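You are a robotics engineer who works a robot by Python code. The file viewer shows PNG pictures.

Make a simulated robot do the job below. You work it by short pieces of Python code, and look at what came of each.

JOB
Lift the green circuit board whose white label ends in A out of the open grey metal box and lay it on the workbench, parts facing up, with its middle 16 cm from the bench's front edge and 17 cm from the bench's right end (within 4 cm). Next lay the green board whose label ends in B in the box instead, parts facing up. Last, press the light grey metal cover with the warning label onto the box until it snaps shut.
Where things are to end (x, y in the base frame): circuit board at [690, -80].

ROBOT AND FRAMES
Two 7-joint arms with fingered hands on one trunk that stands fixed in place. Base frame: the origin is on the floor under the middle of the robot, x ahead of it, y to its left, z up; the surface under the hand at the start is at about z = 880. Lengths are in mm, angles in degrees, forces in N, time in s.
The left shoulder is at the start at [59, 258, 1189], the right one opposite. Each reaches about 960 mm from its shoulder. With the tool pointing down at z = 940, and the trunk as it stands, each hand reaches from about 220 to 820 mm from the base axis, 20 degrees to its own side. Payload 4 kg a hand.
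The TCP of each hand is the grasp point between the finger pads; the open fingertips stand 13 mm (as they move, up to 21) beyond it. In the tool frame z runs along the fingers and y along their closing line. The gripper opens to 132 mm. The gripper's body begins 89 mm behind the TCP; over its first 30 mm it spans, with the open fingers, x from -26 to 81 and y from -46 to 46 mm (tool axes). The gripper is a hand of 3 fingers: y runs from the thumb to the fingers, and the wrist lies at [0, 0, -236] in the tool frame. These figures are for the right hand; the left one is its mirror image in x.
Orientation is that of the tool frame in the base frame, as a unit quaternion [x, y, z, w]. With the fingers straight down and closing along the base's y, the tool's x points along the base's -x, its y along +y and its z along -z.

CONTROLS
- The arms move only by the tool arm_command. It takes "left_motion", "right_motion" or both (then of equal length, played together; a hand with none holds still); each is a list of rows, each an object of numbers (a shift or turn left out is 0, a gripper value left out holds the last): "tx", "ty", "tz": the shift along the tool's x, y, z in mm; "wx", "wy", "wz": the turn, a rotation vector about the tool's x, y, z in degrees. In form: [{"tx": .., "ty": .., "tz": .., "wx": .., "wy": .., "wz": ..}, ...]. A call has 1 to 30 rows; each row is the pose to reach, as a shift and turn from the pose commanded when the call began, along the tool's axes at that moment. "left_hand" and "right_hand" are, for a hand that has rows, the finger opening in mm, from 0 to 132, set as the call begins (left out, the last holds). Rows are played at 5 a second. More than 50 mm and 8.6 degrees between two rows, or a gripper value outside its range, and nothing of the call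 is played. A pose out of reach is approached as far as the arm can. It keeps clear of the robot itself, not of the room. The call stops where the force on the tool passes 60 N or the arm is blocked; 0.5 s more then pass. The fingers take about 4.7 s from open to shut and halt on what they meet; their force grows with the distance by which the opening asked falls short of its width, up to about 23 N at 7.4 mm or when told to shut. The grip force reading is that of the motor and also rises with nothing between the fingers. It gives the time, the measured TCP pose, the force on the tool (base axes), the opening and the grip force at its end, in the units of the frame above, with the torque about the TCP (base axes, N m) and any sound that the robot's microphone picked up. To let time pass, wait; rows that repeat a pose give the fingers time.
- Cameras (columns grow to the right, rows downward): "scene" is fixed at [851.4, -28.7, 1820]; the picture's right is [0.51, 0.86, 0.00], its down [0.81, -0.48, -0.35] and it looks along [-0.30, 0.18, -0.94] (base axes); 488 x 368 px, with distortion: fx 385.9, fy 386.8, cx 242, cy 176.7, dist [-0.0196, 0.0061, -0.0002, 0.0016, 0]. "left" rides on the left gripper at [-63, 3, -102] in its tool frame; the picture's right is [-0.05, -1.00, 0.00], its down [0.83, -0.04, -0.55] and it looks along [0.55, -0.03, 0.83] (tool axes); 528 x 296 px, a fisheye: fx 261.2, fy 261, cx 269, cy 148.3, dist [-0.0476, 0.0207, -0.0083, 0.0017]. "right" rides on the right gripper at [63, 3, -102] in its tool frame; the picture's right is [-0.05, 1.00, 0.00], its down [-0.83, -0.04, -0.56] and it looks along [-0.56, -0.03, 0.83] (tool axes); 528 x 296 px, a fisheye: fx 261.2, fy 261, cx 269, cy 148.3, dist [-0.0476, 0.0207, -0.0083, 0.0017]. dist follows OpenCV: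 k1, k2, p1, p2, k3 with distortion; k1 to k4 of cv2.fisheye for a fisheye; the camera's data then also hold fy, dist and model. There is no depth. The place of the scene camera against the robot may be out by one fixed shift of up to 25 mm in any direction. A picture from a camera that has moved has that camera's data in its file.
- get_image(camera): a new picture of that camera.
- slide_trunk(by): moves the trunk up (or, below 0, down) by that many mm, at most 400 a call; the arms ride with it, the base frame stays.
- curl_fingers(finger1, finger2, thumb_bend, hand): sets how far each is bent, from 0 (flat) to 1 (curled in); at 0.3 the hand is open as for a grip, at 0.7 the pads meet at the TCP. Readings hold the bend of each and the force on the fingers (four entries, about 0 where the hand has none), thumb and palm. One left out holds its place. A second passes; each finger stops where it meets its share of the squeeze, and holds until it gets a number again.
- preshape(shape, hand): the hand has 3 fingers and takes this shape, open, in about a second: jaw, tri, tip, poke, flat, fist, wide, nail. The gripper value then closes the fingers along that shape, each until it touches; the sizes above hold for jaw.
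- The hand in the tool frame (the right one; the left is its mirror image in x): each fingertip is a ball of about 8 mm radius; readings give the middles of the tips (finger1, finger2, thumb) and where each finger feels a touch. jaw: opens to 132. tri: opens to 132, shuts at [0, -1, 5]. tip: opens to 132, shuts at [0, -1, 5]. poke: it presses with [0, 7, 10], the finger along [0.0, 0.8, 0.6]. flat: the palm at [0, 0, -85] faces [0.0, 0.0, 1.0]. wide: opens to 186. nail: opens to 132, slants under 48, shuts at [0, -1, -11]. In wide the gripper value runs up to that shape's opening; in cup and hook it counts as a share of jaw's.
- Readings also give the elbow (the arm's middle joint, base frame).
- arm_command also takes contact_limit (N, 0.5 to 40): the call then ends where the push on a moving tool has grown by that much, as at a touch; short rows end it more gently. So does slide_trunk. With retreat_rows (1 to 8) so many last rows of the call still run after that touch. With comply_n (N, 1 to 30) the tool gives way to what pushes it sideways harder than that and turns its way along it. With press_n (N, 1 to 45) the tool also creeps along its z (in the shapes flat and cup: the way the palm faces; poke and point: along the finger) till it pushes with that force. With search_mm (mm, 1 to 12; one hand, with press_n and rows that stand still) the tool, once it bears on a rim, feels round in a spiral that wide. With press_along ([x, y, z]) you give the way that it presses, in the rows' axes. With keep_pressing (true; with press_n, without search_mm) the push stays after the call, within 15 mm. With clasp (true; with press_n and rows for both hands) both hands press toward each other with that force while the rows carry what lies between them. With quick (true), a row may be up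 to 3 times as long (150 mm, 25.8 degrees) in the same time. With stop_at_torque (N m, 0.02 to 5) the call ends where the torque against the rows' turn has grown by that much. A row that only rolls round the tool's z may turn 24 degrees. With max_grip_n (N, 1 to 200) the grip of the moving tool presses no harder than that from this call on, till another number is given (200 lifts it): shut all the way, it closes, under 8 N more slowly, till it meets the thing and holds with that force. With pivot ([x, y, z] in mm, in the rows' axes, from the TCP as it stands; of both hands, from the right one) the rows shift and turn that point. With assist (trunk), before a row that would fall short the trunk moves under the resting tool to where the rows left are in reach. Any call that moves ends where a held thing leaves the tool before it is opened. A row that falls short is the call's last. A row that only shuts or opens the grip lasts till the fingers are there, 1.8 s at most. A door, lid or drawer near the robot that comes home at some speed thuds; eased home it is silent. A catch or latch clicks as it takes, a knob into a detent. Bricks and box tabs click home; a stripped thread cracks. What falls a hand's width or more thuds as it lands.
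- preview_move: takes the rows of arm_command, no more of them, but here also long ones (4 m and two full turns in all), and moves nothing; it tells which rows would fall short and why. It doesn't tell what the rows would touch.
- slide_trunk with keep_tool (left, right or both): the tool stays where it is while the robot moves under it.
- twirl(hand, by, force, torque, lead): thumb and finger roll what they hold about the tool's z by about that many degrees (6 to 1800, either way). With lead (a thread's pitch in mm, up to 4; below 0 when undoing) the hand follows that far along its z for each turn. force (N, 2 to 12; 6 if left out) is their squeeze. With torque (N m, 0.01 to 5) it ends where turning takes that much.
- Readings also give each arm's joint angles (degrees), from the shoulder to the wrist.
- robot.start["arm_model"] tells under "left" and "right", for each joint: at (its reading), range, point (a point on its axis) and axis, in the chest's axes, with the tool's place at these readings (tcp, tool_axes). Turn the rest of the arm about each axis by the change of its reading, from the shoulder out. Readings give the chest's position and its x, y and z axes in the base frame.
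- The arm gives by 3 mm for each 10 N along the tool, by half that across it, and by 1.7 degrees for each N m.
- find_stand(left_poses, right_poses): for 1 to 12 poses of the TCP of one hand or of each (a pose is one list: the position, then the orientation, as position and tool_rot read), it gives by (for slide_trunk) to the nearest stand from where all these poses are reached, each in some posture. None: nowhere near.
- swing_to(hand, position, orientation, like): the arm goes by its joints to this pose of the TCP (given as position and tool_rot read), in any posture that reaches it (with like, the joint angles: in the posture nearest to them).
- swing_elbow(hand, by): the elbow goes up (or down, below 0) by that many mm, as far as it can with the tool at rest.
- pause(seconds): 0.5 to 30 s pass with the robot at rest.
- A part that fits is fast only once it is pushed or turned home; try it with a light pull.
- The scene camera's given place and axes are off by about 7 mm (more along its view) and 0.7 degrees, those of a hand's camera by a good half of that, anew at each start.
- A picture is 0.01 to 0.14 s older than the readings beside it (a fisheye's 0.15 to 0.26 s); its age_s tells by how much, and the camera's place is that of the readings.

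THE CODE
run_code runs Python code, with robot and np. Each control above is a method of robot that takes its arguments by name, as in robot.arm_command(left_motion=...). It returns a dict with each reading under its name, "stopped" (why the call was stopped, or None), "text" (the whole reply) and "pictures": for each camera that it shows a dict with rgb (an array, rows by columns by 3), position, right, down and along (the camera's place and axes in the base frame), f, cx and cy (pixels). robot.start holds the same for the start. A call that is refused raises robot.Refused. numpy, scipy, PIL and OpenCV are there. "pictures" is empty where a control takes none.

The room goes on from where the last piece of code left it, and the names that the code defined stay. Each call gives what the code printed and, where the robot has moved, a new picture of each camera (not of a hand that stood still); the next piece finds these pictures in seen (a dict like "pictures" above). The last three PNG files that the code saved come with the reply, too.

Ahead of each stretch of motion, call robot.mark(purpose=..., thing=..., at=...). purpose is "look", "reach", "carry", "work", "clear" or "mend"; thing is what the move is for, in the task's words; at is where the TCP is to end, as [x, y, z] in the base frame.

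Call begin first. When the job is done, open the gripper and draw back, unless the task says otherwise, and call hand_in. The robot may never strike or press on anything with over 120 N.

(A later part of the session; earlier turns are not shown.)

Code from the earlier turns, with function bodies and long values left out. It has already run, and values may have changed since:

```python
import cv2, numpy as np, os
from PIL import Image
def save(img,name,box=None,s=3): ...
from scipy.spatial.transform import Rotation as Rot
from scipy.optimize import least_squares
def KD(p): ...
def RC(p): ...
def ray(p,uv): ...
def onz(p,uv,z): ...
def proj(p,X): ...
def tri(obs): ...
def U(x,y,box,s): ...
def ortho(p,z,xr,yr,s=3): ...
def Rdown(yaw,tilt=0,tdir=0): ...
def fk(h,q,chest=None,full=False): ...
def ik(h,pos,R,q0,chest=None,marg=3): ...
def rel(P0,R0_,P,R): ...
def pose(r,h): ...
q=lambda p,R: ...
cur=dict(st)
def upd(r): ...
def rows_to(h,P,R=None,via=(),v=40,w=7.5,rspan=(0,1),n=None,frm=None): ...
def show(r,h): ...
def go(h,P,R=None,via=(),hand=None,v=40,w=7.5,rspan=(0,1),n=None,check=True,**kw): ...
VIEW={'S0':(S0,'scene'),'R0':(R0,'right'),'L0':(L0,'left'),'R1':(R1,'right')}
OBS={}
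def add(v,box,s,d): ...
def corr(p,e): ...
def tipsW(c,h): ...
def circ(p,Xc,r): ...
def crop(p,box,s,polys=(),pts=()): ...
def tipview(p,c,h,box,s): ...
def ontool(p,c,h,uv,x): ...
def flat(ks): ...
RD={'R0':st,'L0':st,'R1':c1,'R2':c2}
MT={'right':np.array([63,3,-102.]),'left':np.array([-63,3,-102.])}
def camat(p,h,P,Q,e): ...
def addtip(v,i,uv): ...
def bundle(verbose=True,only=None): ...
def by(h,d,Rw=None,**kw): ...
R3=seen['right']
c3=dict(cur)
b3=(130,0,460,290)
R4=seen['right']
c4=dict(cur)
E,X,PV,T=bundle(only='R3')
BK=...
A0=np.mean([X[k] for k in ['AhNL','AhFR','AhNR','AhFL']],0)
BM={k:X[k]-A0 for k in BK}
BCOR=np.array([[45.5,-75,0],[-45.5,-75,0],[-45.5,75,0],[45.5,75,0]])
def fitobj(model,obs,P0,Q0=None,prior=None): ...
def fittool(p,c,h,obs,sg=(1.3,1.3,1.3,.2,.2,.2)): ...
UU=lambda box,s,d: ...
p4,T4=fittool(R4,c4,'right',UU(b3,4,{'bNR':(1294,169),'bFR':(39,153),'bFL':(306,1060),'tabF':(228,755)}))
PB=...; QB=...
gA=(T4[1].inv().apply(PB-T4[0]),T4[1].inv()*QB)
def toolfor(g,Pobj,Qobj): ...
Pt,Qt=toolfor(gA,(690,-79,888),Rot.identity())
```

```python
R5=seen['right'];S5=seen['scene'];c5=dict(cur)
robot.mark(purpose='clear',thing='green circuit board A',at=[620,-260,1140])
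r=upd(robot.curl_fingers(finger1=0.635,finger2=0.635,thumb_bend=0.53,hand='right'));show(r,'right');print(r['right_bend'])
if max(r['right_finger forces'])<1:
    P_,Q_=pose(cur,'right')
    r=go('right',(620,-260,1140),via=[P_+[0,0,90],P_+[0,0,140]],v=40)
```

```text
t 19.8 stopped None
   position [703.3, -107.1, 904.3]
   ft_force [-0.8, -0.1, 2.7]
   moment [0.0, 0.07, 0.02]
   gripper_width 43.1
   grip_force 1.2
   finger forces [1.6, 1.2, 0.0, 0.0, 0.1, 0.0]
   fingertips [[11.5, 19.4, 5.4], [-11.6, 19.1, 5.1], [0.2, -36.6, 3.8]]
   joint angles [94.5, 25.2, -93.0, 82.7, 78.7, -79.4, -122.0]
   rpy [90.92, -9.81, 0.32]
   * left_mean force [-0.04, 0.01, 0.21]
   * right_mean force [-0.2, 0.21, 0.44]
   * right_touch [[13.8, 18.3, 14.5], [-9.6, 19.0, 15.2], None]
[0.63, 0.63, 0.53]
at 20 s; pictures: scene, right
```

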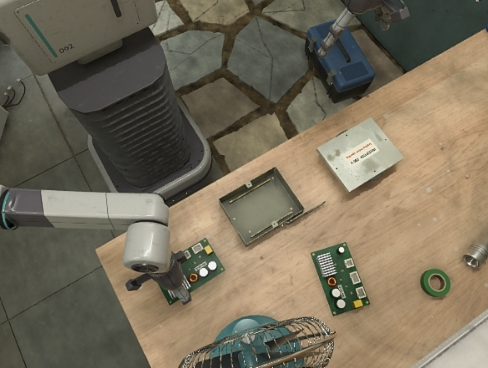

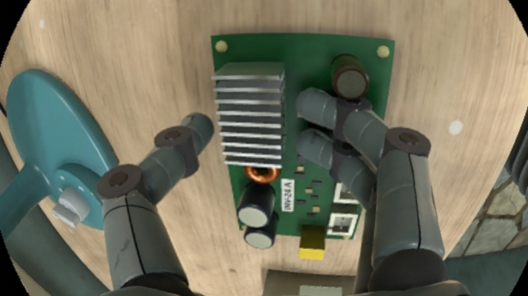

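```python
P_,Q_=pose(cur,'right')
r=go('right',(620,-260,1140),via=[P_+[0,0,90],P_+[0,0,140]],v=40)
RB0=Rdown(90,6,0);RB0=Rot.from_euler('x',8,degrees=True)*RB0
print(RB0.apply([0,0,1]))
RB=Rot.from_euler('z',-103.5,degrees=True)*RB0
for p in [(760,250,1170),(740,250,1170),(780,240,1150),(858,213,904)]:
    print(p,robot.preview_move(left_motion=[rel(*pose(cur,'left'),p,RB)])['text'].split('\n')[0])
```

```text
t 20.5 stopped stopped in row 2 (right hand): the held thing left the tool; the commanded pose is now the measured one
   position [702.6, -108.7, 938.3]
   ft_force [0.2, 1.0, -0.2]
   moment [-0.01, 0.01, 0.01]
   gripper_width 43.6
   grip_force 0.1
   finger forces [0.1, 0.1, 0.0, 0.1, 0.0, 0.0]
   fingertips [[12.3, 19.8, 5.4], [-11.9, 20.1, 5.3], [0.2, -36.6, 3.8]]
   joint angles [96.6, 25.6, -91.0, 83.6, 80.3, -82.3, -122.2]
   rpy [90.94, -9.81, 0.49]
   * right joints allow a turn about the tool's z of [300.0, -50.0]
   * stopped in row 2 (right hand) the held thing left the tool; the commanded pose is now the measured one
[ 0.1  0.1 -1. ]
(760, 250, 1170) every row is in reach
(740, 250, 1170) every row is in reach
(780, 240, 1150) left hand would fall short: row 1 (row 1: joint 4 at its end (1 is at the shoulder); short by 9.0 mm and 0.0 degrees; another posture of the arm reaches the last pose; with assist the robot looks for a place from which the rows are in reach)
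(858, 213, 904) left hand would fall short: row 1 (row 1: joint 4 at its end (1 is at the shoulder); short by 89.0 mm and 3.0 degrees; the last pose is in reach with the trunk moved by -150.0 mm; with assist the robot looks for a place from which the rows are in reach)
at 21 s; pictures: scene, right
```

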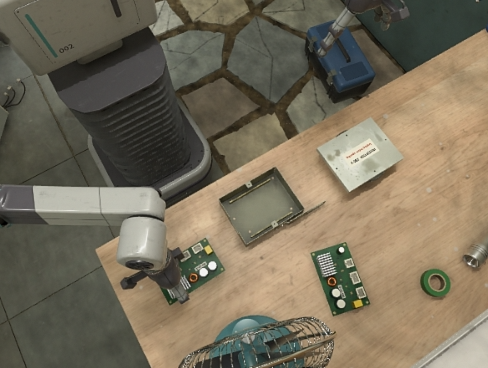

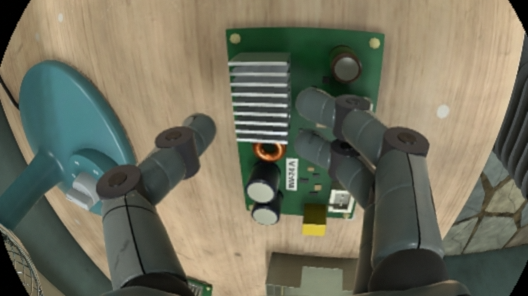

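```python
R6=seen['right'];c6=dict(cur)
robot.mark(purpose='reach',thing='green circuit board B',at=[858,213,904])
P_,Q_=pose(cur,'right')
rr=rows_to('right',(620,-260,1140),via=[P_+[0,0,80]],n=11)
rl=rows_to('left',(755,245,1170),RB,n=11)
t=robot.preview_move(left_motion=rl,right_motion=rr)['text'];print(t)
if 'every row is in reach' in t:
    r=upd(robot.arm_command(left_motion=rl,right_motion=rr,left_hand=58));show(r,'right');show(r,'left')
```

```text
every row is in reach
left fingertips at the last pose, as now bent (base frame): [[785.0, 312.0, 1162.0], [762.0, 318.0, 1158.0], [736.0, 171.0, 1176.0]]
right fingertips at the last pose, as now bent (base frame): [[602.0, -271.0, 1129.0], [601.0, -247.0, 1131.0], [657.0, -259.0, 1141.0]]
t 24.2 stopped None
   position [620.9, -259.7, 1138.1]
   ft_force [0.0, -0.3, 0.7]
   moment [-0.01, 0.02, 0.05]
   gripper_width 43.7
   grip_force 0.0
   finger forces [0.0, 0.0, 0.0, 0.1, 0.1, 0.1]
   fingertips [[12.3, 19.8, 5.4], [-11.9, 20.1, 5.3], [0.2, -36.6, 3.8]]
   joint angles [111.3, 49.4, -80.0, 102.2, 94.7, -101.1, -127.4]
   rpy [90.77, -9.65, 0.47]
   * left joints allow a turn about the tool's z of [70.0, -270.0]
   * right joints allow a turn about the tool's z of [300.0, -40.0]
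t 24.2 stopped None
   position [753.8, 244.7, 1172.3]
   ft_force [0.2, 1.0, -0.5]
   moment [-0.02, -0.01, 0.01]
   gripper_width 57.8
   grip_force 0.0
   finger forces [0.1, 0.0, 0.0, 0.0, 0.0, 0.0]
   fingertips [[-12.4, 36.3, 5.5], [12.0, 35.8, 6.0], [0.0, -37.8, 3.9]]
   joint angles [116.5, 19.8, -92.1, 25.1, -79.3, 99.6, -96.7]
   rpy [-14.26, -6.34, -7.62]
   * left joints allow a turn about the tool's z of [70.0, -270.0]
   * right joints allow a turn about the tool's z of [300.0, -40.0]
at 24 s; pictures: scene, right, left
```

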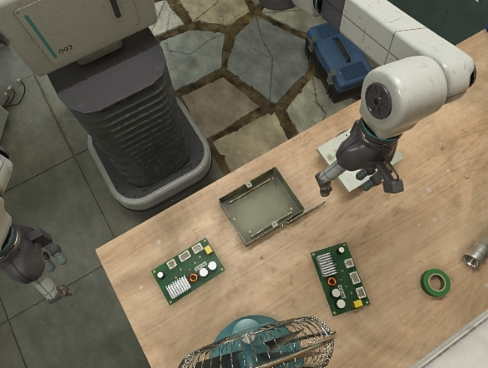

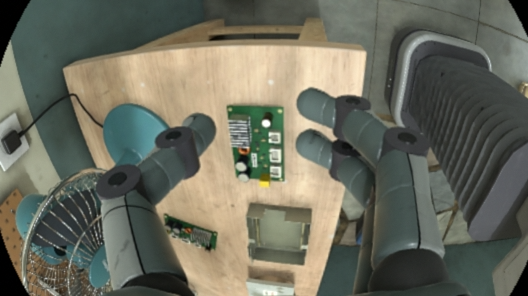

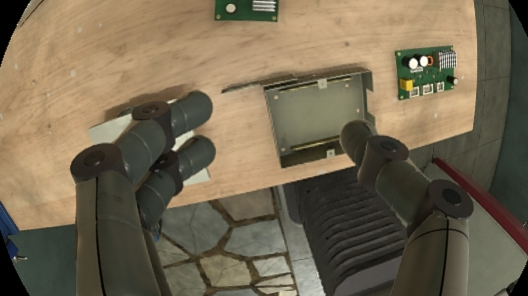

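```python
R7=seen['right'];L1=seen['left'];S7=seen['scene'];c7=dict(cur)
r=upd(robot.slide_trunk(by=-175));show(r,'right');show(r,'left');print(r['chest position'],r['chest axes'],r['left_elbow'],r['right_elbow'],r['trunk travel left (down, up)'])
bl1=(205,0,470,180)
save(L1['rgb'],'a.png',bl1,5)
save(S7['rgb'],'b.png',(140,155,380,325),6)
```

```text
t 27.0 stopped None
   position [618.0, -258.9, 967.8]
   ft_force [-0.8, -0.4, -0.5]
   moment [0.04, 0.0, -0.02]
   gripper_width 43.7
   grip_force 0.1
   finger forces [0.0, 0.0, 0.0, 0.0, 0.0, 0.1]
   fingertips [[12.3, 19.8, 5.4], [-11.9, 20.1, 5.3], [0.2, -36.6, 3.8]]
   joint angles [116.7, 53.6, -56.1, 117.0, 98.3, -115.8, -117.0]
   rpy [90.77, -9.97, 0.47]
t 27.0 stopped None
   position [750.5, 244.7, 1001.0]
   ft_force [0.1, 0.8, -0.2]
   moment [0.04, 0.0, 0.0]
   gripper_width 57.8
   grip_force 0.0
   finger forces [0.1, 0.1, 0.1, 0.0, 0.0, 0.0]
   fingertips [[-12.4, 36.3, 5.5], [12.0, 35.8, 6.0], [0.0, -37.8, 3.9]]
   joint angles [131.7, 36.2, -75.9, 57.6, -86.6, 107.9, -79.5]
   rpy [-14.38, -6.57, -7.54]
[117.2, -0.3, 987.7] [[0.9037, 0.0001, -0.4281], [0.0, 1.0, 0.0001], [0.4281, -0.0001, 0.9037]] [426.3, 433.0, 1062.4] [371.0, -518.7, 997.2] [-48.0, 414.0]
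at 27 s; pictures: scene, right, left, a.png, b.png
```

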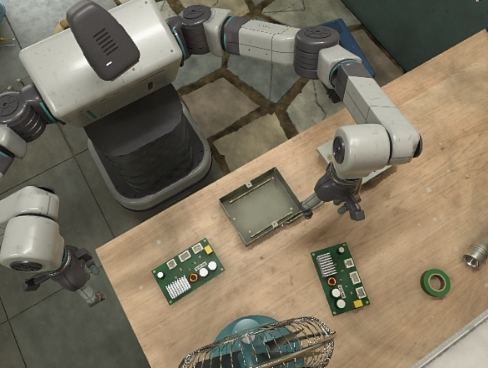

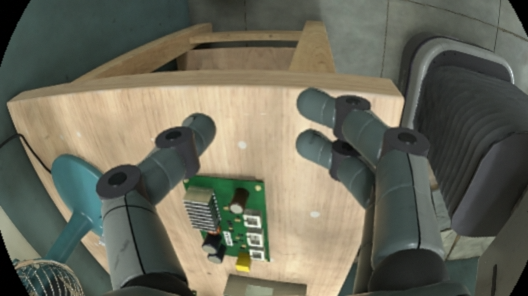

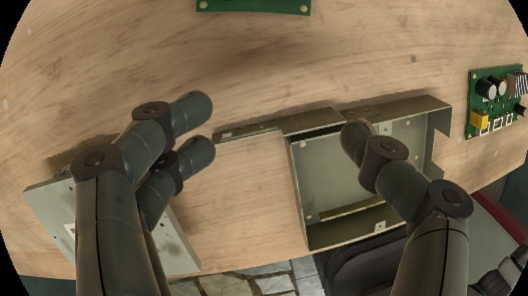

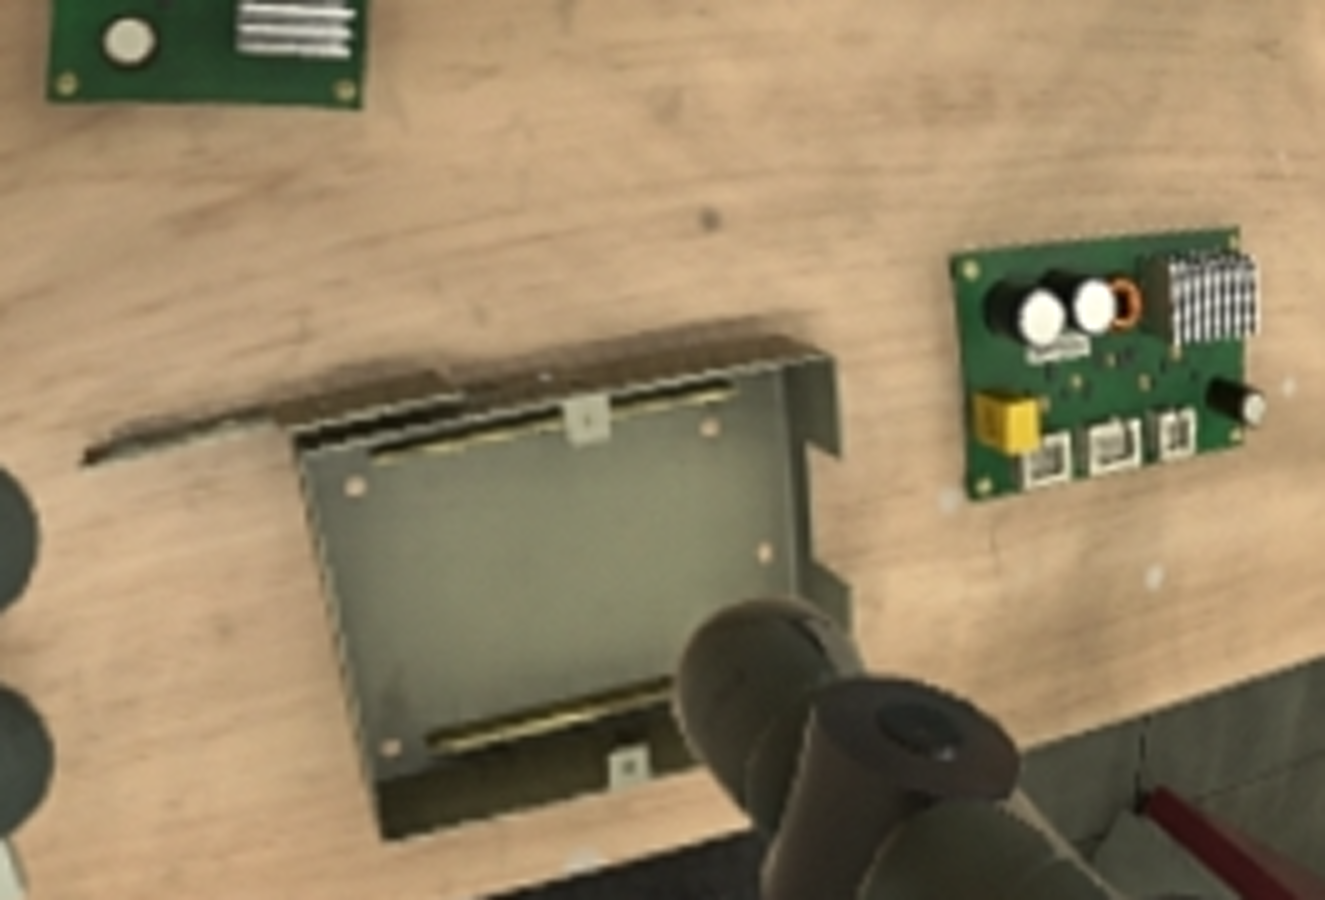

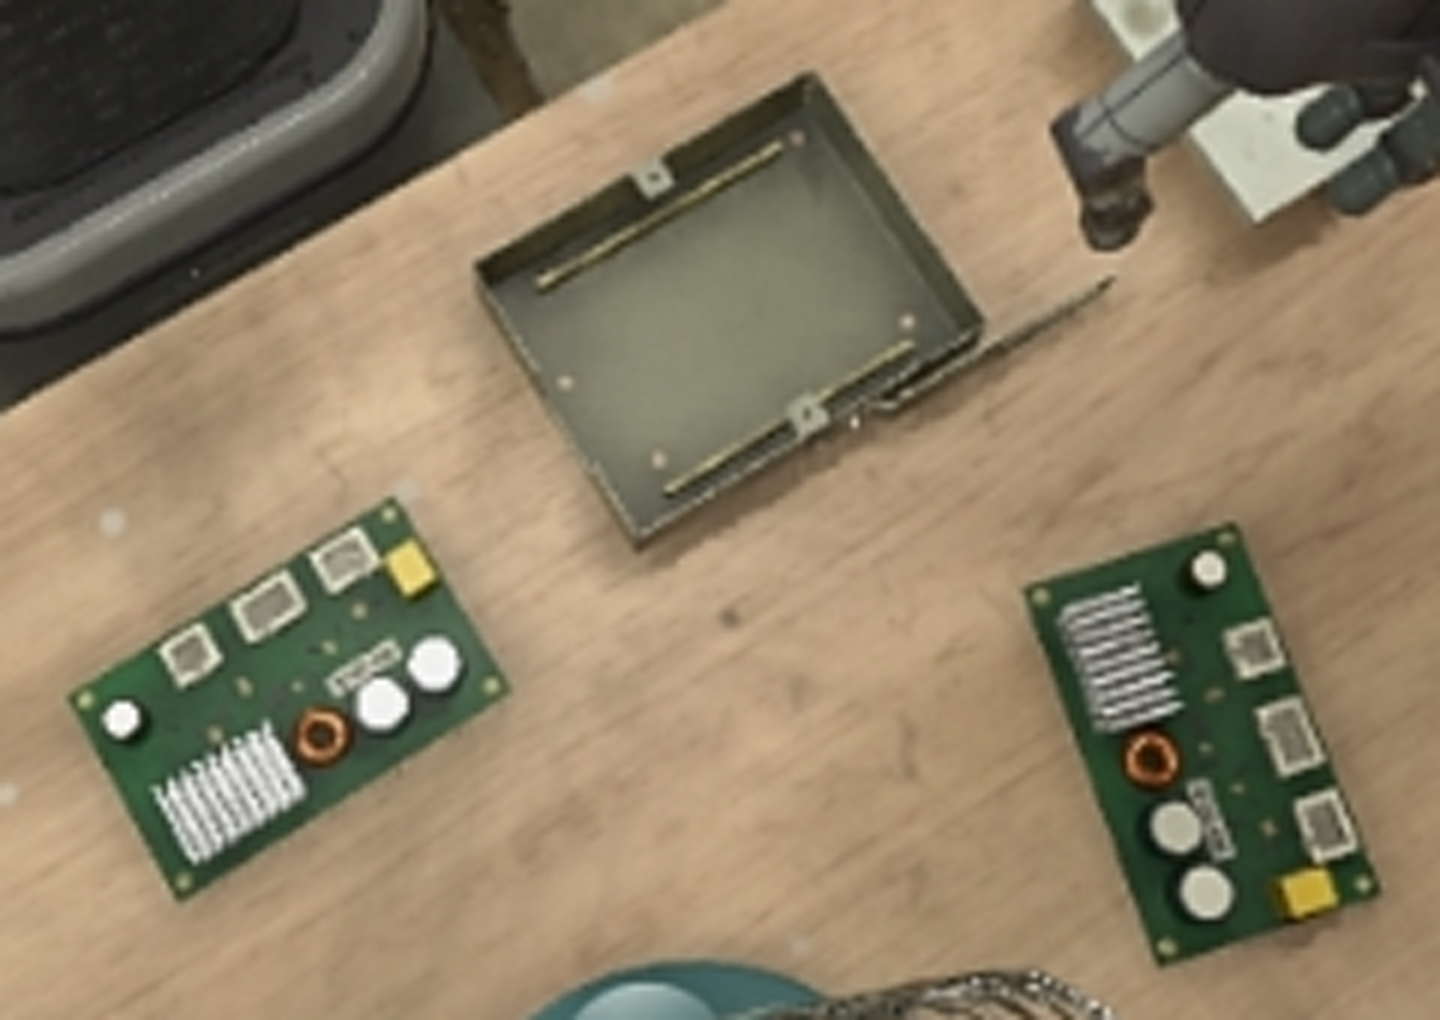

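```python
L2=seen['left'];R8=seen['right'];S8=seen['scene'];c8=dict(cur)
bl2=(185,0,528,265)
save(L2['rgb'],'a.png',bl2,4)
bl2b=(10,140,220,296)
save(L2['rgb'],'b.png',bl2b,6)
```

```text
at 27 s; pictures: a.png, b.png
```

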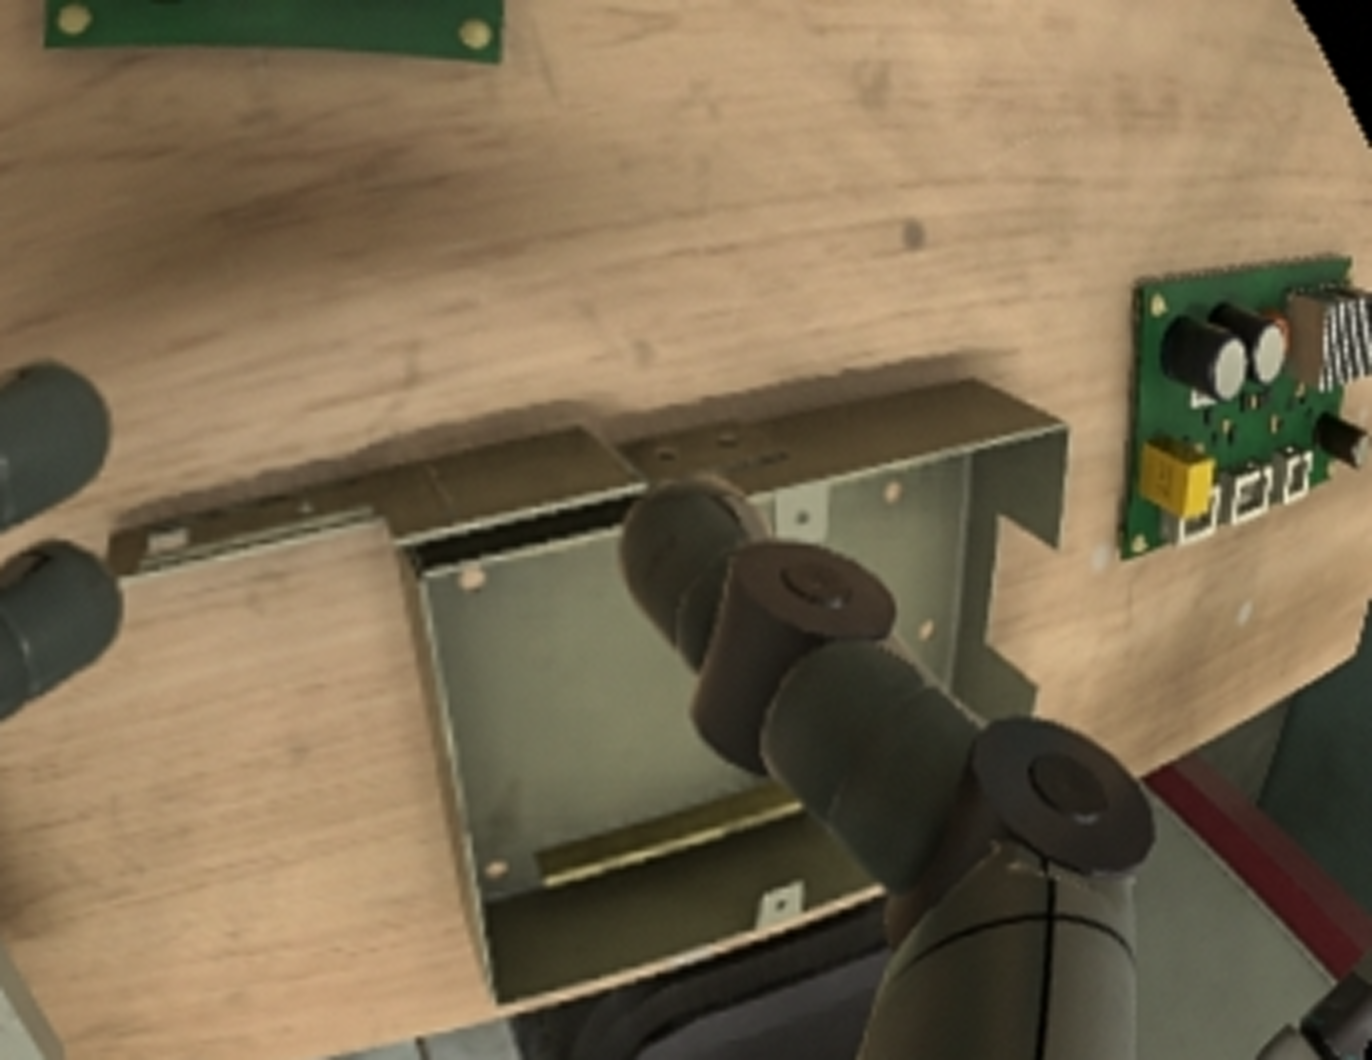

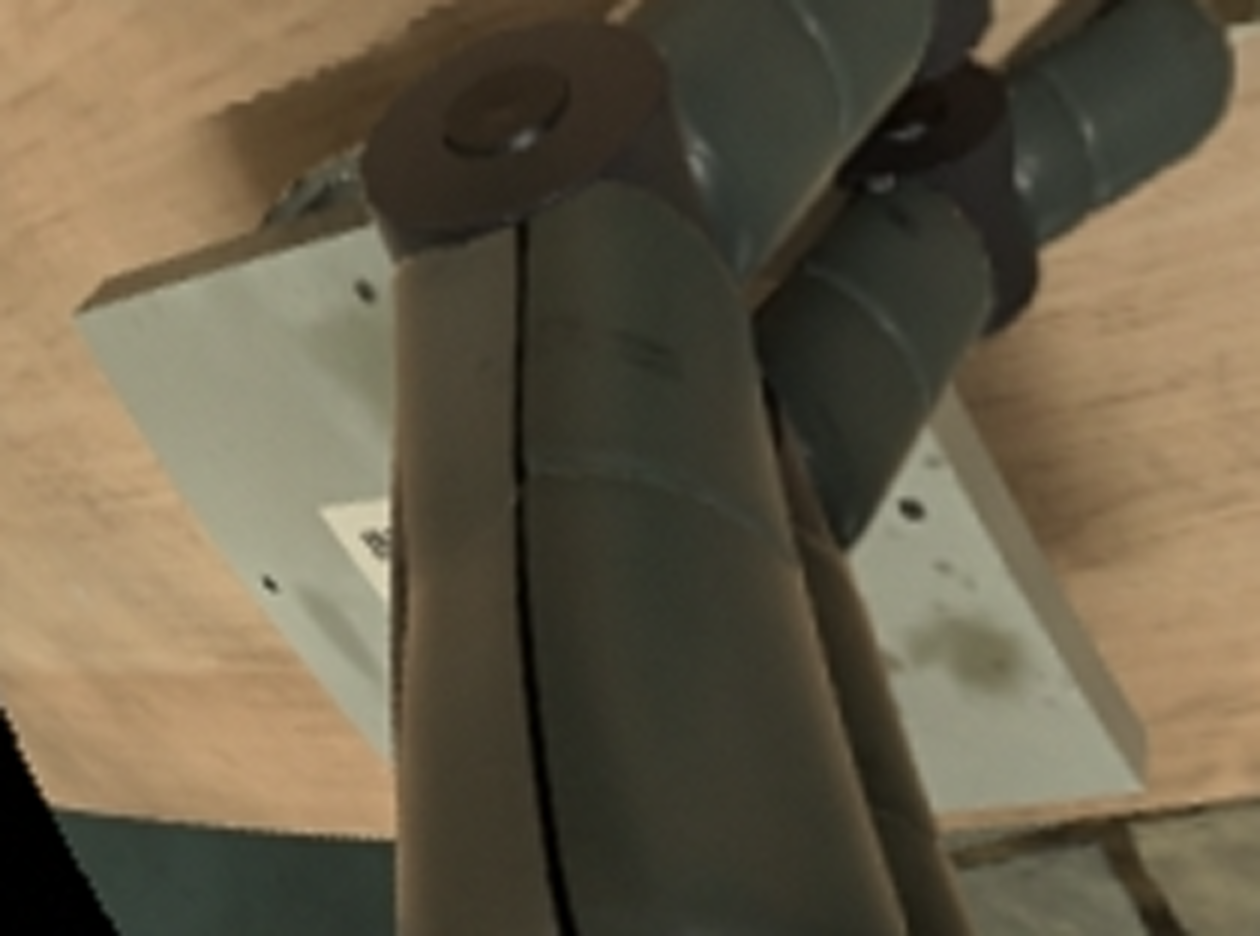

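```python
VIEW['L1']=(L1,'left');RD['L1']=c7;VIEW['L2']=(L2,'left');RD['L2']=c8
bs7=(140,155)
add('S0',bs7,6,{'Bh1':(1041,596),'Bh2':(1226,538),'Bsc':(1208,569),'pFL':(908,321),'pFR':(659,458),'pR':(566,382),'pNL':(797,139),'a_FL':(492,685),'a_NL':(390,514),'a_cap2':(435,663),'a_cap1':(381,703),'a_y':(412,567),'a_sc':(121,720),'a_FR':(184,881),'a_NR':(86,699)})
add('L1',bl1,5,{'Bh1':(345,91),'Bh2':(66,84),'Bsc':(129,40),'pFL':(355,486),'pFR':(710,427),'pR':(765,552),'pNL':(391,747),'t_spot':(710,218),'bFR':(836,355),'bFL':(298,455),'bNL':(382,842),'tabF':(588,421),'tabN':(629,767),'t_4':(583,862),'t_2':(948,501),'t_1':(1154,577),'t_3':(1288,387),
 'a_FL':(970,270),'a_NL':(984,485),'a_cap2':(1041,317),'a_cap1':(1094,306),'a_y':(1023,425),'a_sc':(1253,408),'a_FR':(1234,238),'a_NR':(1236,435),'br1':(465,394),'br2':(290,431),'br3':(78,467)})
add('L2',bl2,4,{'Bh1':(476,33),'Bh2':(73,19),'pFL':(472,579),'pFR':(893,491),'pR':(926,629),'pNL':(497,868),'t_spot':(913,235),'bFR':(1068,425),'bFL':(422,571),'bNL':(495,1006),'tabF':(802,517),'tabN':(782,905),'t_2':(1100,558),'t_1':(1246,612),
 'a_FL':(1159,305),'a_NL':(1139,541),'a_cap2':(1229,368),'a_cap1':(1268,351),'a_y':(1200,487),'br1':(646,486),'br2':(394,543)})
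add('L2',bl2b,6,{'cFL':(74,317),'cNR':(1144,790),'chF':(365,290),'chL':(269,583),'chR':(911,509)})
addtip('L2',0,U(42,425,bl2,4));addtip('L2',1,U(58,600,bl2,4));addtip('L2',2,U(690,543,bl2,4))
E,X,PV,T=bundle(only='L2')
print('A:');fitobj(BM,[(PV[v],m,OBS[k][v]) for k,m in {'a_FL':'AhFL','a_NL':'AhNL','a_cap2':'Acap2','a_cap1':'Acap1','a_y':'Ay','a_sc':'Asc','a_FR':'AhFR','a_NR':'AhNR'}.items() for v in OBS[k]],np.array([690,-80,888.]))
BMAP={'Bh1':'AhFR','Bh2':'AhNR','Bh4':'AhFL','Bsc':'Asc','Bcap1':'Acap1','Bcap2':'Acap2','By':'Ay'}
print('B:');PB0,QB0=fitobj(BM,[(PV[v],m,OBS[k][v]) for k,m in BMAP.items() for v in OBS[k]]+[(PV['S0'],'AhNL',U(1364,884,bs7,6))],np.array([885,220,888.]),Rot.from_euler('z',-103.5,degrees=True))
```

```text
cost 95.43873041471487
scene [-1.66, -2.35, 4.65, -0.21, 0.43, 0.64]
right [0.16, -1.53, -7.29, -0.03, 0.46, -0.71]
left [3.98, 3.1, 6.27, 0.05, 0.26, 0.37]
R0 [-0.47, 0.49, 1.09, 0.02, 0.04, -0.06] [ 562.   -59.7 1153. ]
L0 [-0.2, -0.42, 0.74, -0.1, -0.04, -0.03] [ 510.7  439.4 1192.7]
R1 [-1.22, 0.3, 0.34, 0.13, 0.16, 0.19] [ 668.7  105.6 1030.7]
R2 [0.79, -0.07, -1.22, -0.05, 0.01, 0.16] [660.7 120.1 942.9]
R3 [-0.77, 0.72, 1.4, -0.09, -0.11, 0.03] [659.6 121.5 908.3]
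L1 [-0.72, -0.99, -0.21, -0.1, 0.07, -0.0] [ 753.1  243.7 1172.1]
L2 [2.61, -0.04, -2.8, -0.03, -0.05, -0.02] [753.1 244.7 998.2]
tips [[0.4, 1.2], [1.0, -1.6], [-2.2, 1.4], [-0.2, 0.4], [-0.0, -1.6], [-2.8, 0.0], [-2.0, 2.3], [-0.2, -2.3], [-0.6, -1.0], [-1.6, 0.7], [-0.9, -0.2], [-0.4, 0.9], [-1.4, 0.2], [0.7, 2.0], [-1.3, 3.5]]
bNL [585.6 231.2 923.1] {'S0': 0.4, 'L0': 0.2, 'R0': 0.4, 'R1': 0.4, 'R2': 0.2, 'L1': 0.6, 'L2': 0.3}
bFL [713.2 231.2 923.2] {'S0': 0.7, 'R2': 0.7, 'R3': 0.5, 'L1': 0.9, 'L2': 0.6}
bFR [712.7  67.9 923.3] {'S0': 0.8, 'R0': 0.7, 'R1': 0.1, 'R2': 0.3, 'R3': 0.1, 'L1': 0.4, 'L2': 0.3}
tabN [591.7 149.7 923.6] {'S0': 0.2, 'L0': 0.4, 'R0': 0.3, 'L1': 0.0, 'L2': 0.1}
tabF [706.1 149.3 923.6] {'S0': 0.3, 'R1': 0.4, 'R2': 0.2, 'R3': 0.5, 'L1': 0.3, 'L2': 0.3}
cNR [601.9 342.6 936.5] {'S0': 0.5, 'R0': 1.1, 'R1': 0.1, 'L2': 0.5}
cFL [735.6 512.9 936.8] {'S0': 0.2, 'R1': 0.5, 'L2': 0.2}
chR [671.9 352.6 936.7] {'S0': 0.2, 'R0': 0.2, 'R1': 0.3, 'L2': 0.2}
chF [726.1 428.5 936.7] {'S0': 0.2, 'R0': 0.3, 'R1': 0.3, 'L2': 0.0}
chL [672.9 505.3 936.8] {'S0': 0.3, 'R0': 0.3, 'R1': 0.2, 'L2': 0.2}
t_spot [753.4  86.5 881.6] {'S0': 0.2, 'R0': 0.0, 'R1': 0.5, 'R2': 0.3, 'L1': 0.4, 'L2': 0.1}
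t_1 [ 591.  -107.1  881.5] {'S0': 0.3, 'R0': 0.1, 'L0': 0.2, 'L1': 0.1, 'L2': 0.3}
t_2 [641.8   1.8 881.5] {'S0': 0.2, 'R0': 0.3, 'L0': 0.3, 'L1': 0.1, 'L2': 0.1}
Bh1 [811.3 195.  889.6] {'S0': 0.4, 'L1': 0.3, 'L2': 0.2}
Bh2 [831.4 272.4 889.6] {'S0': 0.1, 'L1': 0.2, 'L2': 0.2}
pFL [689.1 215.4 883.6] {'S0': 0.1, 'L1': 0.1, 'L2': 0.1}
pFR [684.8  96.  882.6] {'S0': 0.4, 'L1': 0.1, 'L2': 0.1}
pR [636.8  79.9 881.7] {'S0': 0.1, 'L1': 0.2, 'L2': 0.1}
pNL [596.7 220.3 882.3] {'S0': 0.1, 'L1': 0.1, 'L2': 0.1}
a_FL [727.7  -8.1 890.5] {'S0': 0.2, 'L1': 0.2, 'L2': 0.1}
a_NL [648.5  -9.5 889.3] {'S0': 0.1, 'L1': 0.1, 'L2': 0.2}
a_cap2 [712.3 -23.3 910.6] {'S0': 0.1, 'L1': 0.3, 'L2': 0.1}
a_cap1 [714.5 -48.7 909.9] {'S0': 0.2, 'L1': 0.1, 'L2': 0.1}
a_y [675.7 -12.8 911. ] {'S0': 0.1, 'L1': 0.1, 'L2': 0.0}
br1 [719.3 183.4 920.6] {'L1': 0.3, 'L2': 0.2}
br2 [719.3 234.4 920.4] {'L1': 1.0, 'L2': 0.5}
A:
fit [689.2 -77.8 889.6] yaw,pitch,roll [ 0.9 -0.1  0.1] res [0.1 0.3 0.4 0.2 0.2 0.4 0.2 0.3 0.2 0.2 0.1 0.3 0.1 0.4 0.5 0.3 0.3 0.2 1.  0.4 0.5]
B:
fit [887.8 216.9 889.9] yaw,pitch,roll [-104.2    1.2   -0.6] res [0.1 0.4 0.3 0.1 0.2 0.4 0.4 0.4 0.2 0.3 0.2 0.5 0.5 0.5 0.1 1.1 0.5 0.4 0.1 0.1 0.9]
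at 27 s; pictures: none, as the robot has not moved
```

```python
QB0=Rot.from_euler('z',-104.2,degrees=True);PB0=np.array([887.8,216.9,889.])
RB=QB0*RB0;PG=PB0+QB0.apply([11.5,-29,17.5]);print(PG)
print(robot.preview_move(left_motion=[rel(*pose(cur,'left'),PG+[0,0,45],RB),rel(*pose(cur,'left'),PG,RB),rel(*pose(cur,'left'),PG+[8,0,0],RB)])['text'])
robot.mark(purpose='reach',thing='green circuit board B',at=PG.round().tolist())
r=go('left',PG+[-2,0,47],RB,via=[(850,215,1000)],v=30)
```

```text
[856.9 212.9 906.5]
every row is in reach
left fingertips at the last pose, as now bent (base frame): [[890.0, 243.0, 895.0], [867.0, 249.0, 892.0], [859.0, 175.0, 902.0]]
t 29.0 stopped None
   position [863.1, 212.3, 950.4]
   ft_force [-0.6, 0.1, -0.3]
   moment [0.0, -0.01, 0.02]
   gripper_width 57.8
   grip_force 0.1
   finger forces [0.0, 0.0, 0.0, 0.0, 0.0, 0.0]
   fingertips [[-12.4, 36.3, 5.5], [12.0, 35.8, 6.0], [0.0, -37.8, 3.9]]
   joint angles [131.4, 6.0, -77.8, 3.6, -94.8, 101.1, -105.2]
   rpy [-15.05, -5.93, -7.74]
   * left joints allow a turn about the tool's z of [70.0, -270.0]
at 29 s; pictures: scene, right, left
```

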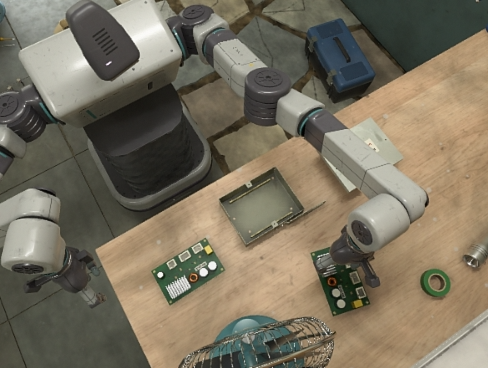

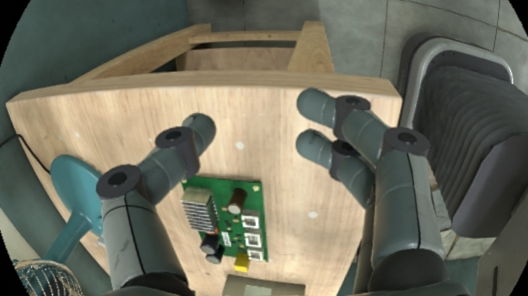

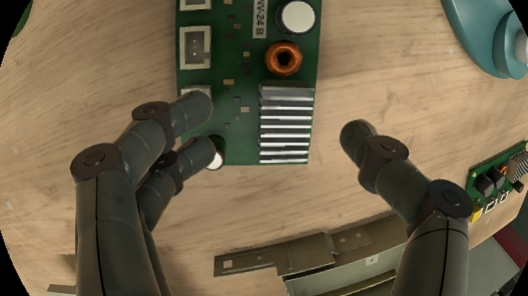

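```python
import re,ast
def cmdpose(h):
    tips=np.array(cur[h+'_fingertips']).mean(0);A=[];B=[]
    for d in [(0,0,0),(300.3,0,0),(-300.1,0,0),(0,300.6,0),(0,-300.4,0),(0,0,300.2),(0,0,-300.7)]:
        t=robot.preview_move(**{h+'_motion':[dict(tx=d[0],ty=d[1],tz=d[2])]})['text']
        m=re.search(h+r' fingertips at the last pose[^\[]*(\[\[.*?\]\])',t);B.append(np.mean(ast.literal_eval(m.group(1)),0));A.append(tips+d)
    A=np.array(A);B=np.array(B);Q=Rot.align_vectors(B-B.mean(0),A-A.mean(0))[0]
    return B.mean(0)-Q.apply(A.mean(0)),Q
def rpy(Q): return np.round((Q*Rot.from_quat([0,1,0,0]).inv()).as_euler('zyx',degrees=True),2).tolist()
Pc,Qc=cmdpose('left');print(Pc,rpy(Qc),rpy(RB),cur['chest position'])
L3=seen['left'];c9=dict(cur)
bl3=(165,0,425,296)
save(L3['rgb'],'a.png',bl3,4)
```

```text
[858.3 212.3 949.8] [-15.04, -6.09, -7.86] [-15.05, -6.23, -7.82] [118.8, -0.7, 990.0]
at 29 s; pictures: scene, a.png
```

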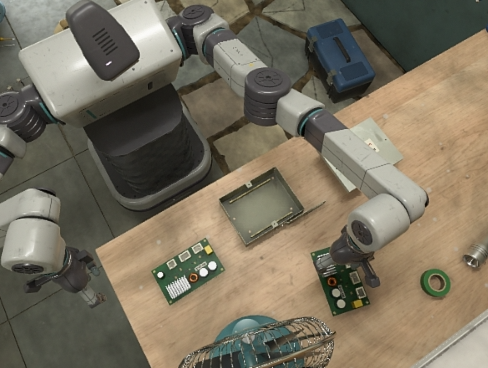

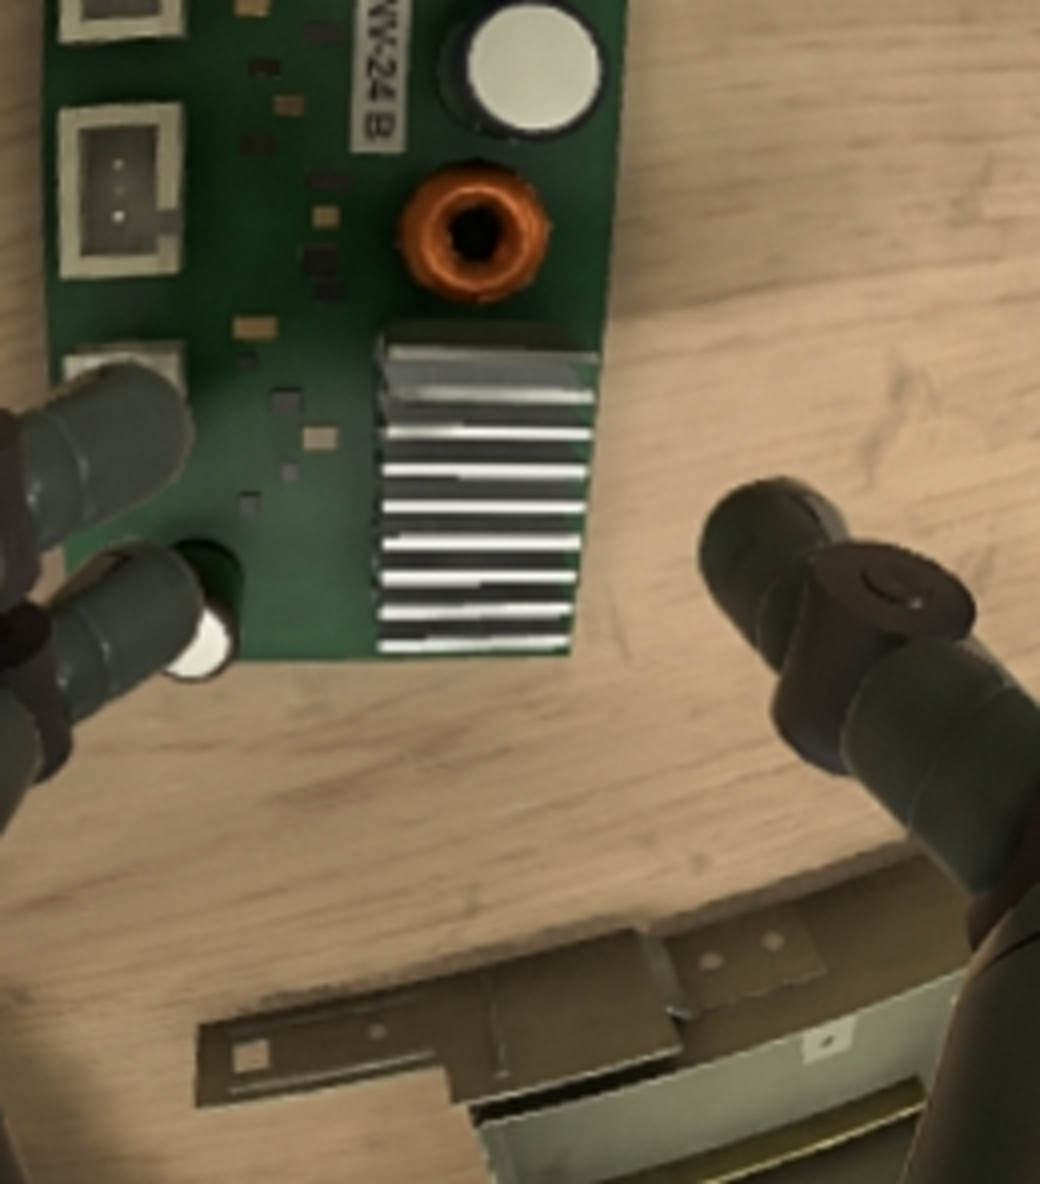

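```python
p3=camat(L3,'left',*pose(c9,'left'),E['left']);print(L3['position'],pose(c9,'left')[0]+pose(c9,'left')[1].apply(MT['left']))
o3=UU(bl3,4,{'Acap1':(533,66),'Acoil':(475,232),'Ac2':(120,190),'smd1':(320,438),'smd2':(255,328),'smd3':(326,216),'smd4':(289,104),'hs3':(388,351),'hs4':(599,359),'hs2':(379,646),'hs1':(569,643)})
Pb,Qb=fitobj(BM,[(p3,k,v) for k,v in o3.items()],PB0,QB0,prior=[10,10,10,.3,.3,2])
print('TCP in board frame',Qb.inv().apply(pose(c9,'left')[0]-Pb))
fittool(L3,c9,'left',UU(bl3,4,{'Bcap1':(533,66),'tabF':(827,1040),'bFL':(481,1124),'br1':(683,1048)}),sg=(4,4,4,.3,.3,.3))
dd=Pb+Qb.apply([11.5,-29,17.5])-pose(c9,'left')[0];print(dd)
```

```text
[ 913.8  214.4 1059.8] [ 913.8  213.5 1059.1]
fit [891.3 215.9 889.3] yaw,pitch,roll [-104.7    0.2   -0. ] res [0.4 0.3 0.7 0.3 1.4 0.2 0.5 0.1 0.7 0.6 0.6]
TCP in board frame [ 10.8 -26.6  60.9]
tool [860.3 213.8 951.3] d [-2.76, 1.51, 0.86, -0.08, 0.17, 0.26] res [0.2 0.5 0.8 0.9]
[ -2.7  -0.1 -43.4]
at 29 s; pictures: none, as the robot has not moved
```

```python
r=upd(robot.curl_fingers(finger1=0.64,finger2=0.64,hand='left'));print(r['left_fingertips'])
r=by('left',(-1.5,0,-43),v=5,contact_limit=3)
L4=None
```

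```text
[[-12.2, 17.5, 5.0], [12.2, 17.7, 4.7], [0.0, -37.8, 3.9]]
t 32.5 stopped None
   position [855.6, 212.0, 905.9]
   ft_force [0.8, 0.1, 0.5]
   moment [0.02, 0.04, 0.0]
   gripper_width 42.6
   grip_force 0.6
   finger forces [0.1, 0.7, 0.0, 0.0, 0.1, 0.1]
   fingertips [[-12.2, 17.5, 5.0], [12.2, 17.7, 4.7], [0.0, -37.8, 3.9]]
   joint angles [125.3, 17.2, -77.0, 25.8, -93.5, 98.4, -94.9]
   rpy [-15.05, -5.93, -7.74]
   * left_touch [None, [19.8, 35.4, -8.8], None]
   * left joints allow a turn about the tool's z of [70.0, -260.0]
at 33 s; pictures: scene, left
```

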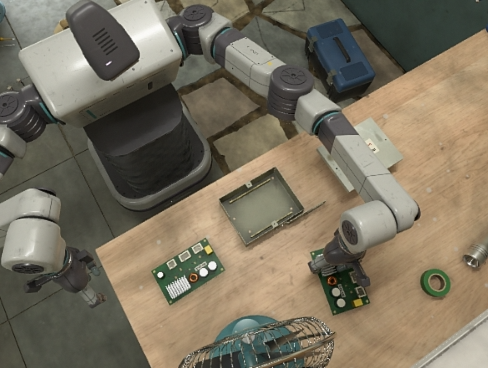

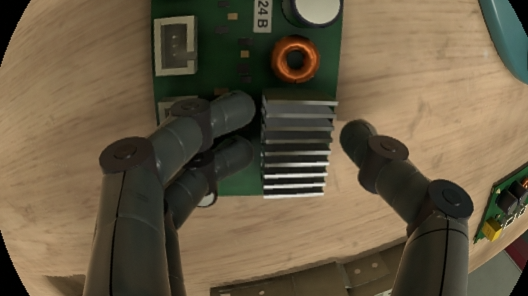

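```python
L4=seen['left'];c10=dict(cur)
bl4=(140,0,400,215)
p4=camat(L4,'left',*pose(c10,'left'),E['left'])
Image.fromarray(crop(p4,np.array(bl4),5,pts=[(proj(p4,Pb+Qb.apply(BM[k])),(255,0,0)) for k in BM])).save('a.png')
print(Qb.inv().apply(pose(c10,'left')[0]-Pb), Qb.inv().apply(tipsW(c10,'left')-Pb),BM['hs1'],BM['hs3'],BM['Asc'])
```

```text
[ 12.9 -33.6  16.4] [[ -4.1 -20.7  11.4]
 [ -4.1 -44.9   8.3]
 [ 50.9 -33.3  16.4]] [ 38.  -59.2  20.3] [  7.7 -12.6  20.5] [-21.8 -57.8  21.1]
at 33 s; pictures: a.png
```

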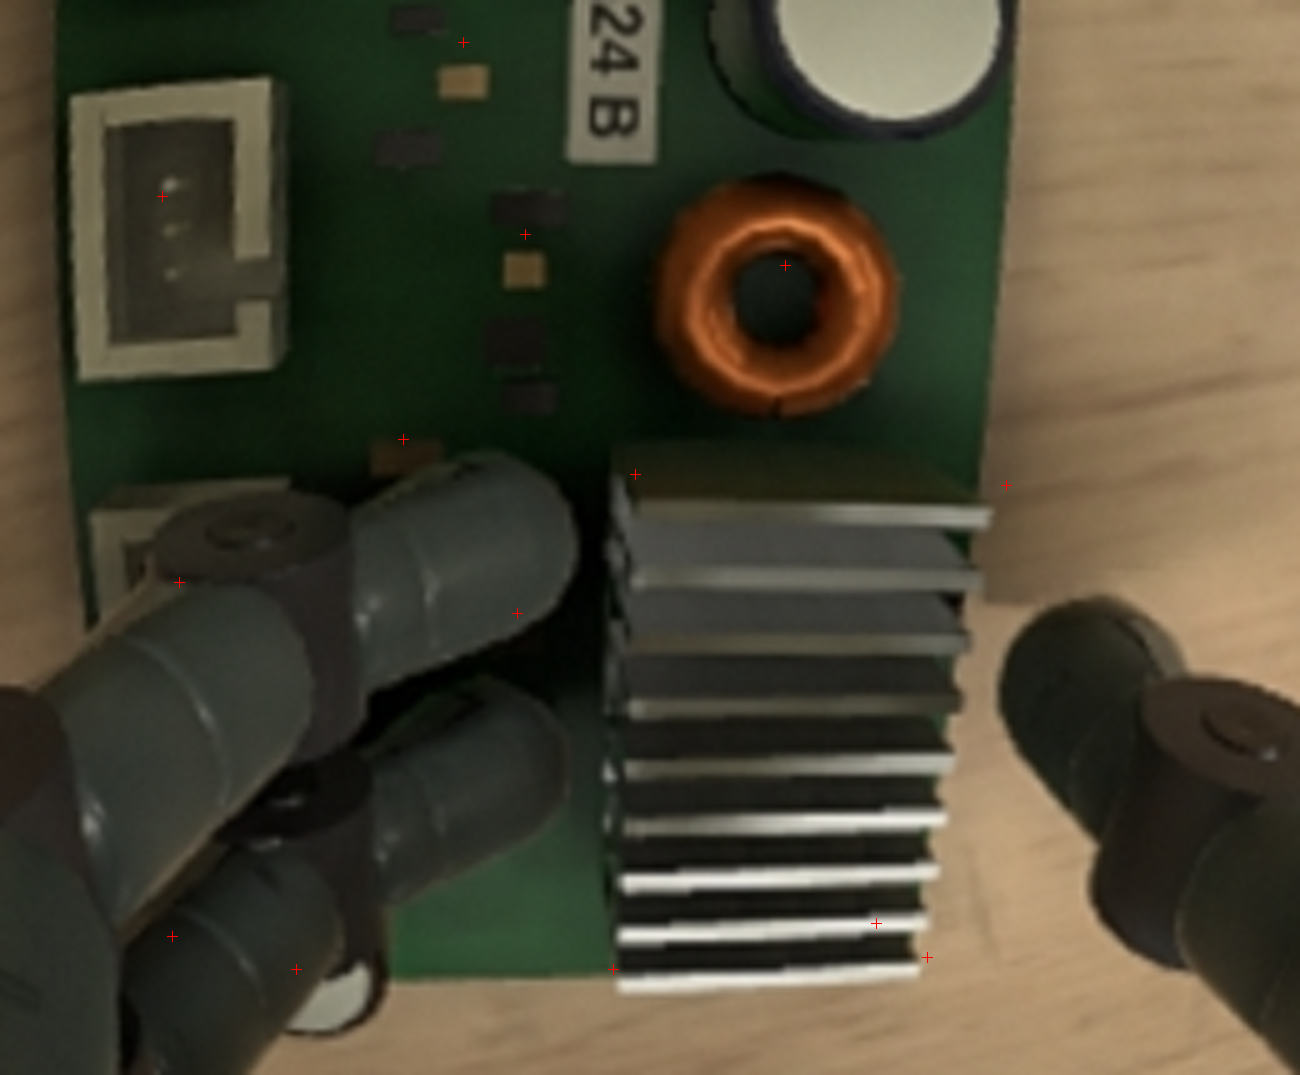

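```python
r=upd(robot.curl_fingers(finger1=0.76,finger2=0.76,thumb_bend=0.62,hand='left'));show(r,'left');print(r['left_bend'])
ff=r['left_finger forces']
if min(ff[0],ff[1])>5 and ff[4]>12:
    robot.mark(purpose='carry',thing='green circuit board B',at=[663,119,907])
    P_,Q_=pose(cur,'left')
    r=by('left',(-25,0,62),via=[P_+[0,0,40]],v=14)
```

```text
t 33.6 stopped None
   position [855.5, 212.0, 906.1]
   ft_force [-0.7, -0.1, -0.1]
   moment [0.0, 0.01, -0.02]
   gripper_width 27.6
   grip_force 19.2
   finger forces [11.2, 7.5, 0.1, 0.0, 19.1, 0.0]
   fingertips [[-11.9, 12.0, 2.9], [12.1, 12.5, 4.0], [-0.3, -29.2, 4.9]]
   joint angles [125.3, 17.2, -76.9, 25.8, -93.4, 98.4, -94.9]
   rpy [-15.05, -5.8, -7.83]
   * left_mean force [-0.14, -0.1, 0.48]
   * left_touch [[-11.0, 6.4, 4.4], [11.6, 7.3, 4.7], [0.2, -22.9, 4.6]]
   * right_mean force [0.11, -0.18, -0.03]
[0.68, 0.68, 0.6]
t 35.5 stopped None
   position [831.0, 212.6, 967.2]
   ft_force [0.3, 0.5, -1.8]
   moment [-0.03, 0.03, -0.01]
   gripper_width 27.6
   grip_force 19.6
   finger forces [11.0, 8.2, 0.0, 0.0, 19.2, 0.0]
   fingertips [[-12.1, 12.8, 3.8], [11.6, 14.0, 3.6], [-0.5, -28.7, 5.7]]
   joint angles [129.9, 19.4, -76.2, 30.2, -92.5, 103.8, -91.8]
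   rpy [-15.05, -5.93, -7.74]
   * left_touch [[-11.1, 7.4, 4.1], [11.9, 7.9, 3.8], [0.0, -22.2, 3.9]]
   * left joints allow a turn about the tool's z of [80.0, -260.0]
at 35 s; pictures: scene, left
```

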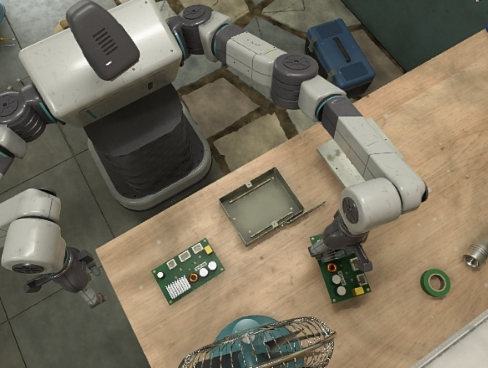

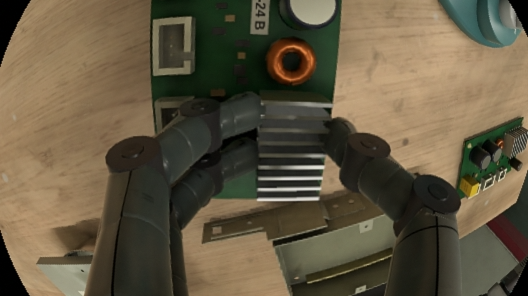

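```python
L5=seen['left'];c11=dict(cur)
def goabs(h,P,R,via=(),hand=None,v=40,w=7.5,rspan=(0,1),n=None,**kw):
    rows=rows_to(h,P,R,via,v,w,rspan,n,frm=cmdpose(h))
    t=robot.preview_move(**{h+'_motion':rows})['text']
    if 'every row is in reach' not in t: raise Exception(t)
    a={h+'_motion':rows}
    if hand is not None:a[h+'_hand']=hand
    r=upd(robot.arm_command(**a,**kw));show(r,h);return r
BOXC=np.mean([X[k] for k in ['bNR','bNL','bFL','bFR']],0);print(BOXC,[X[k] for k in ['bNR','bNL','bFL','bFR']])
Rin=Rot.from_euler('z',104.7,degrees=True)*pose(cur,'left')[1]
r=goabs('left',(BOXC[0]+12.5,BOXC[1]-31,963),Rin,via=[(750,175,985)])
```

```text
[649.3 149.6 923.2] [array([585.8,  68. , 923.3]), array([585.6, 231.2, 923.1]), array([713.2, 231.2, 923.2]), array([712.7,  67.9, 923.3])]
t 39.8 stopped None
   position [662.6, 117.9, 963.6]
   ft_force [0.2, -0.9, -1.4]
   moment [-0.03, 0.01, 0.04]
   gripper_width 27.5
   grip_force 18.7
   finger forces [11.1, 8.2, 0.0, 0.0, 19.0, 0.0]
   fingertips [[-12.1, 12.8, 3.8], [11.6, 14.0, 3.6], [-0.5, -28.7, 5.7]]
   joint angles [142.8, 28.2, -95.6, 77.5, -77.5, 104.4, 48.4]
   rpy [90.31, -5.83, 7.65]
   * left_touch [[-10.6, 7.5, 3.6], [11.9, 7.9, 4.2], [0.6, -22.2, 3.6]]
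   * left joints allow a turn about the tool's z of [220.0, -120.0]
at 40 s; pictures: scene, left
```

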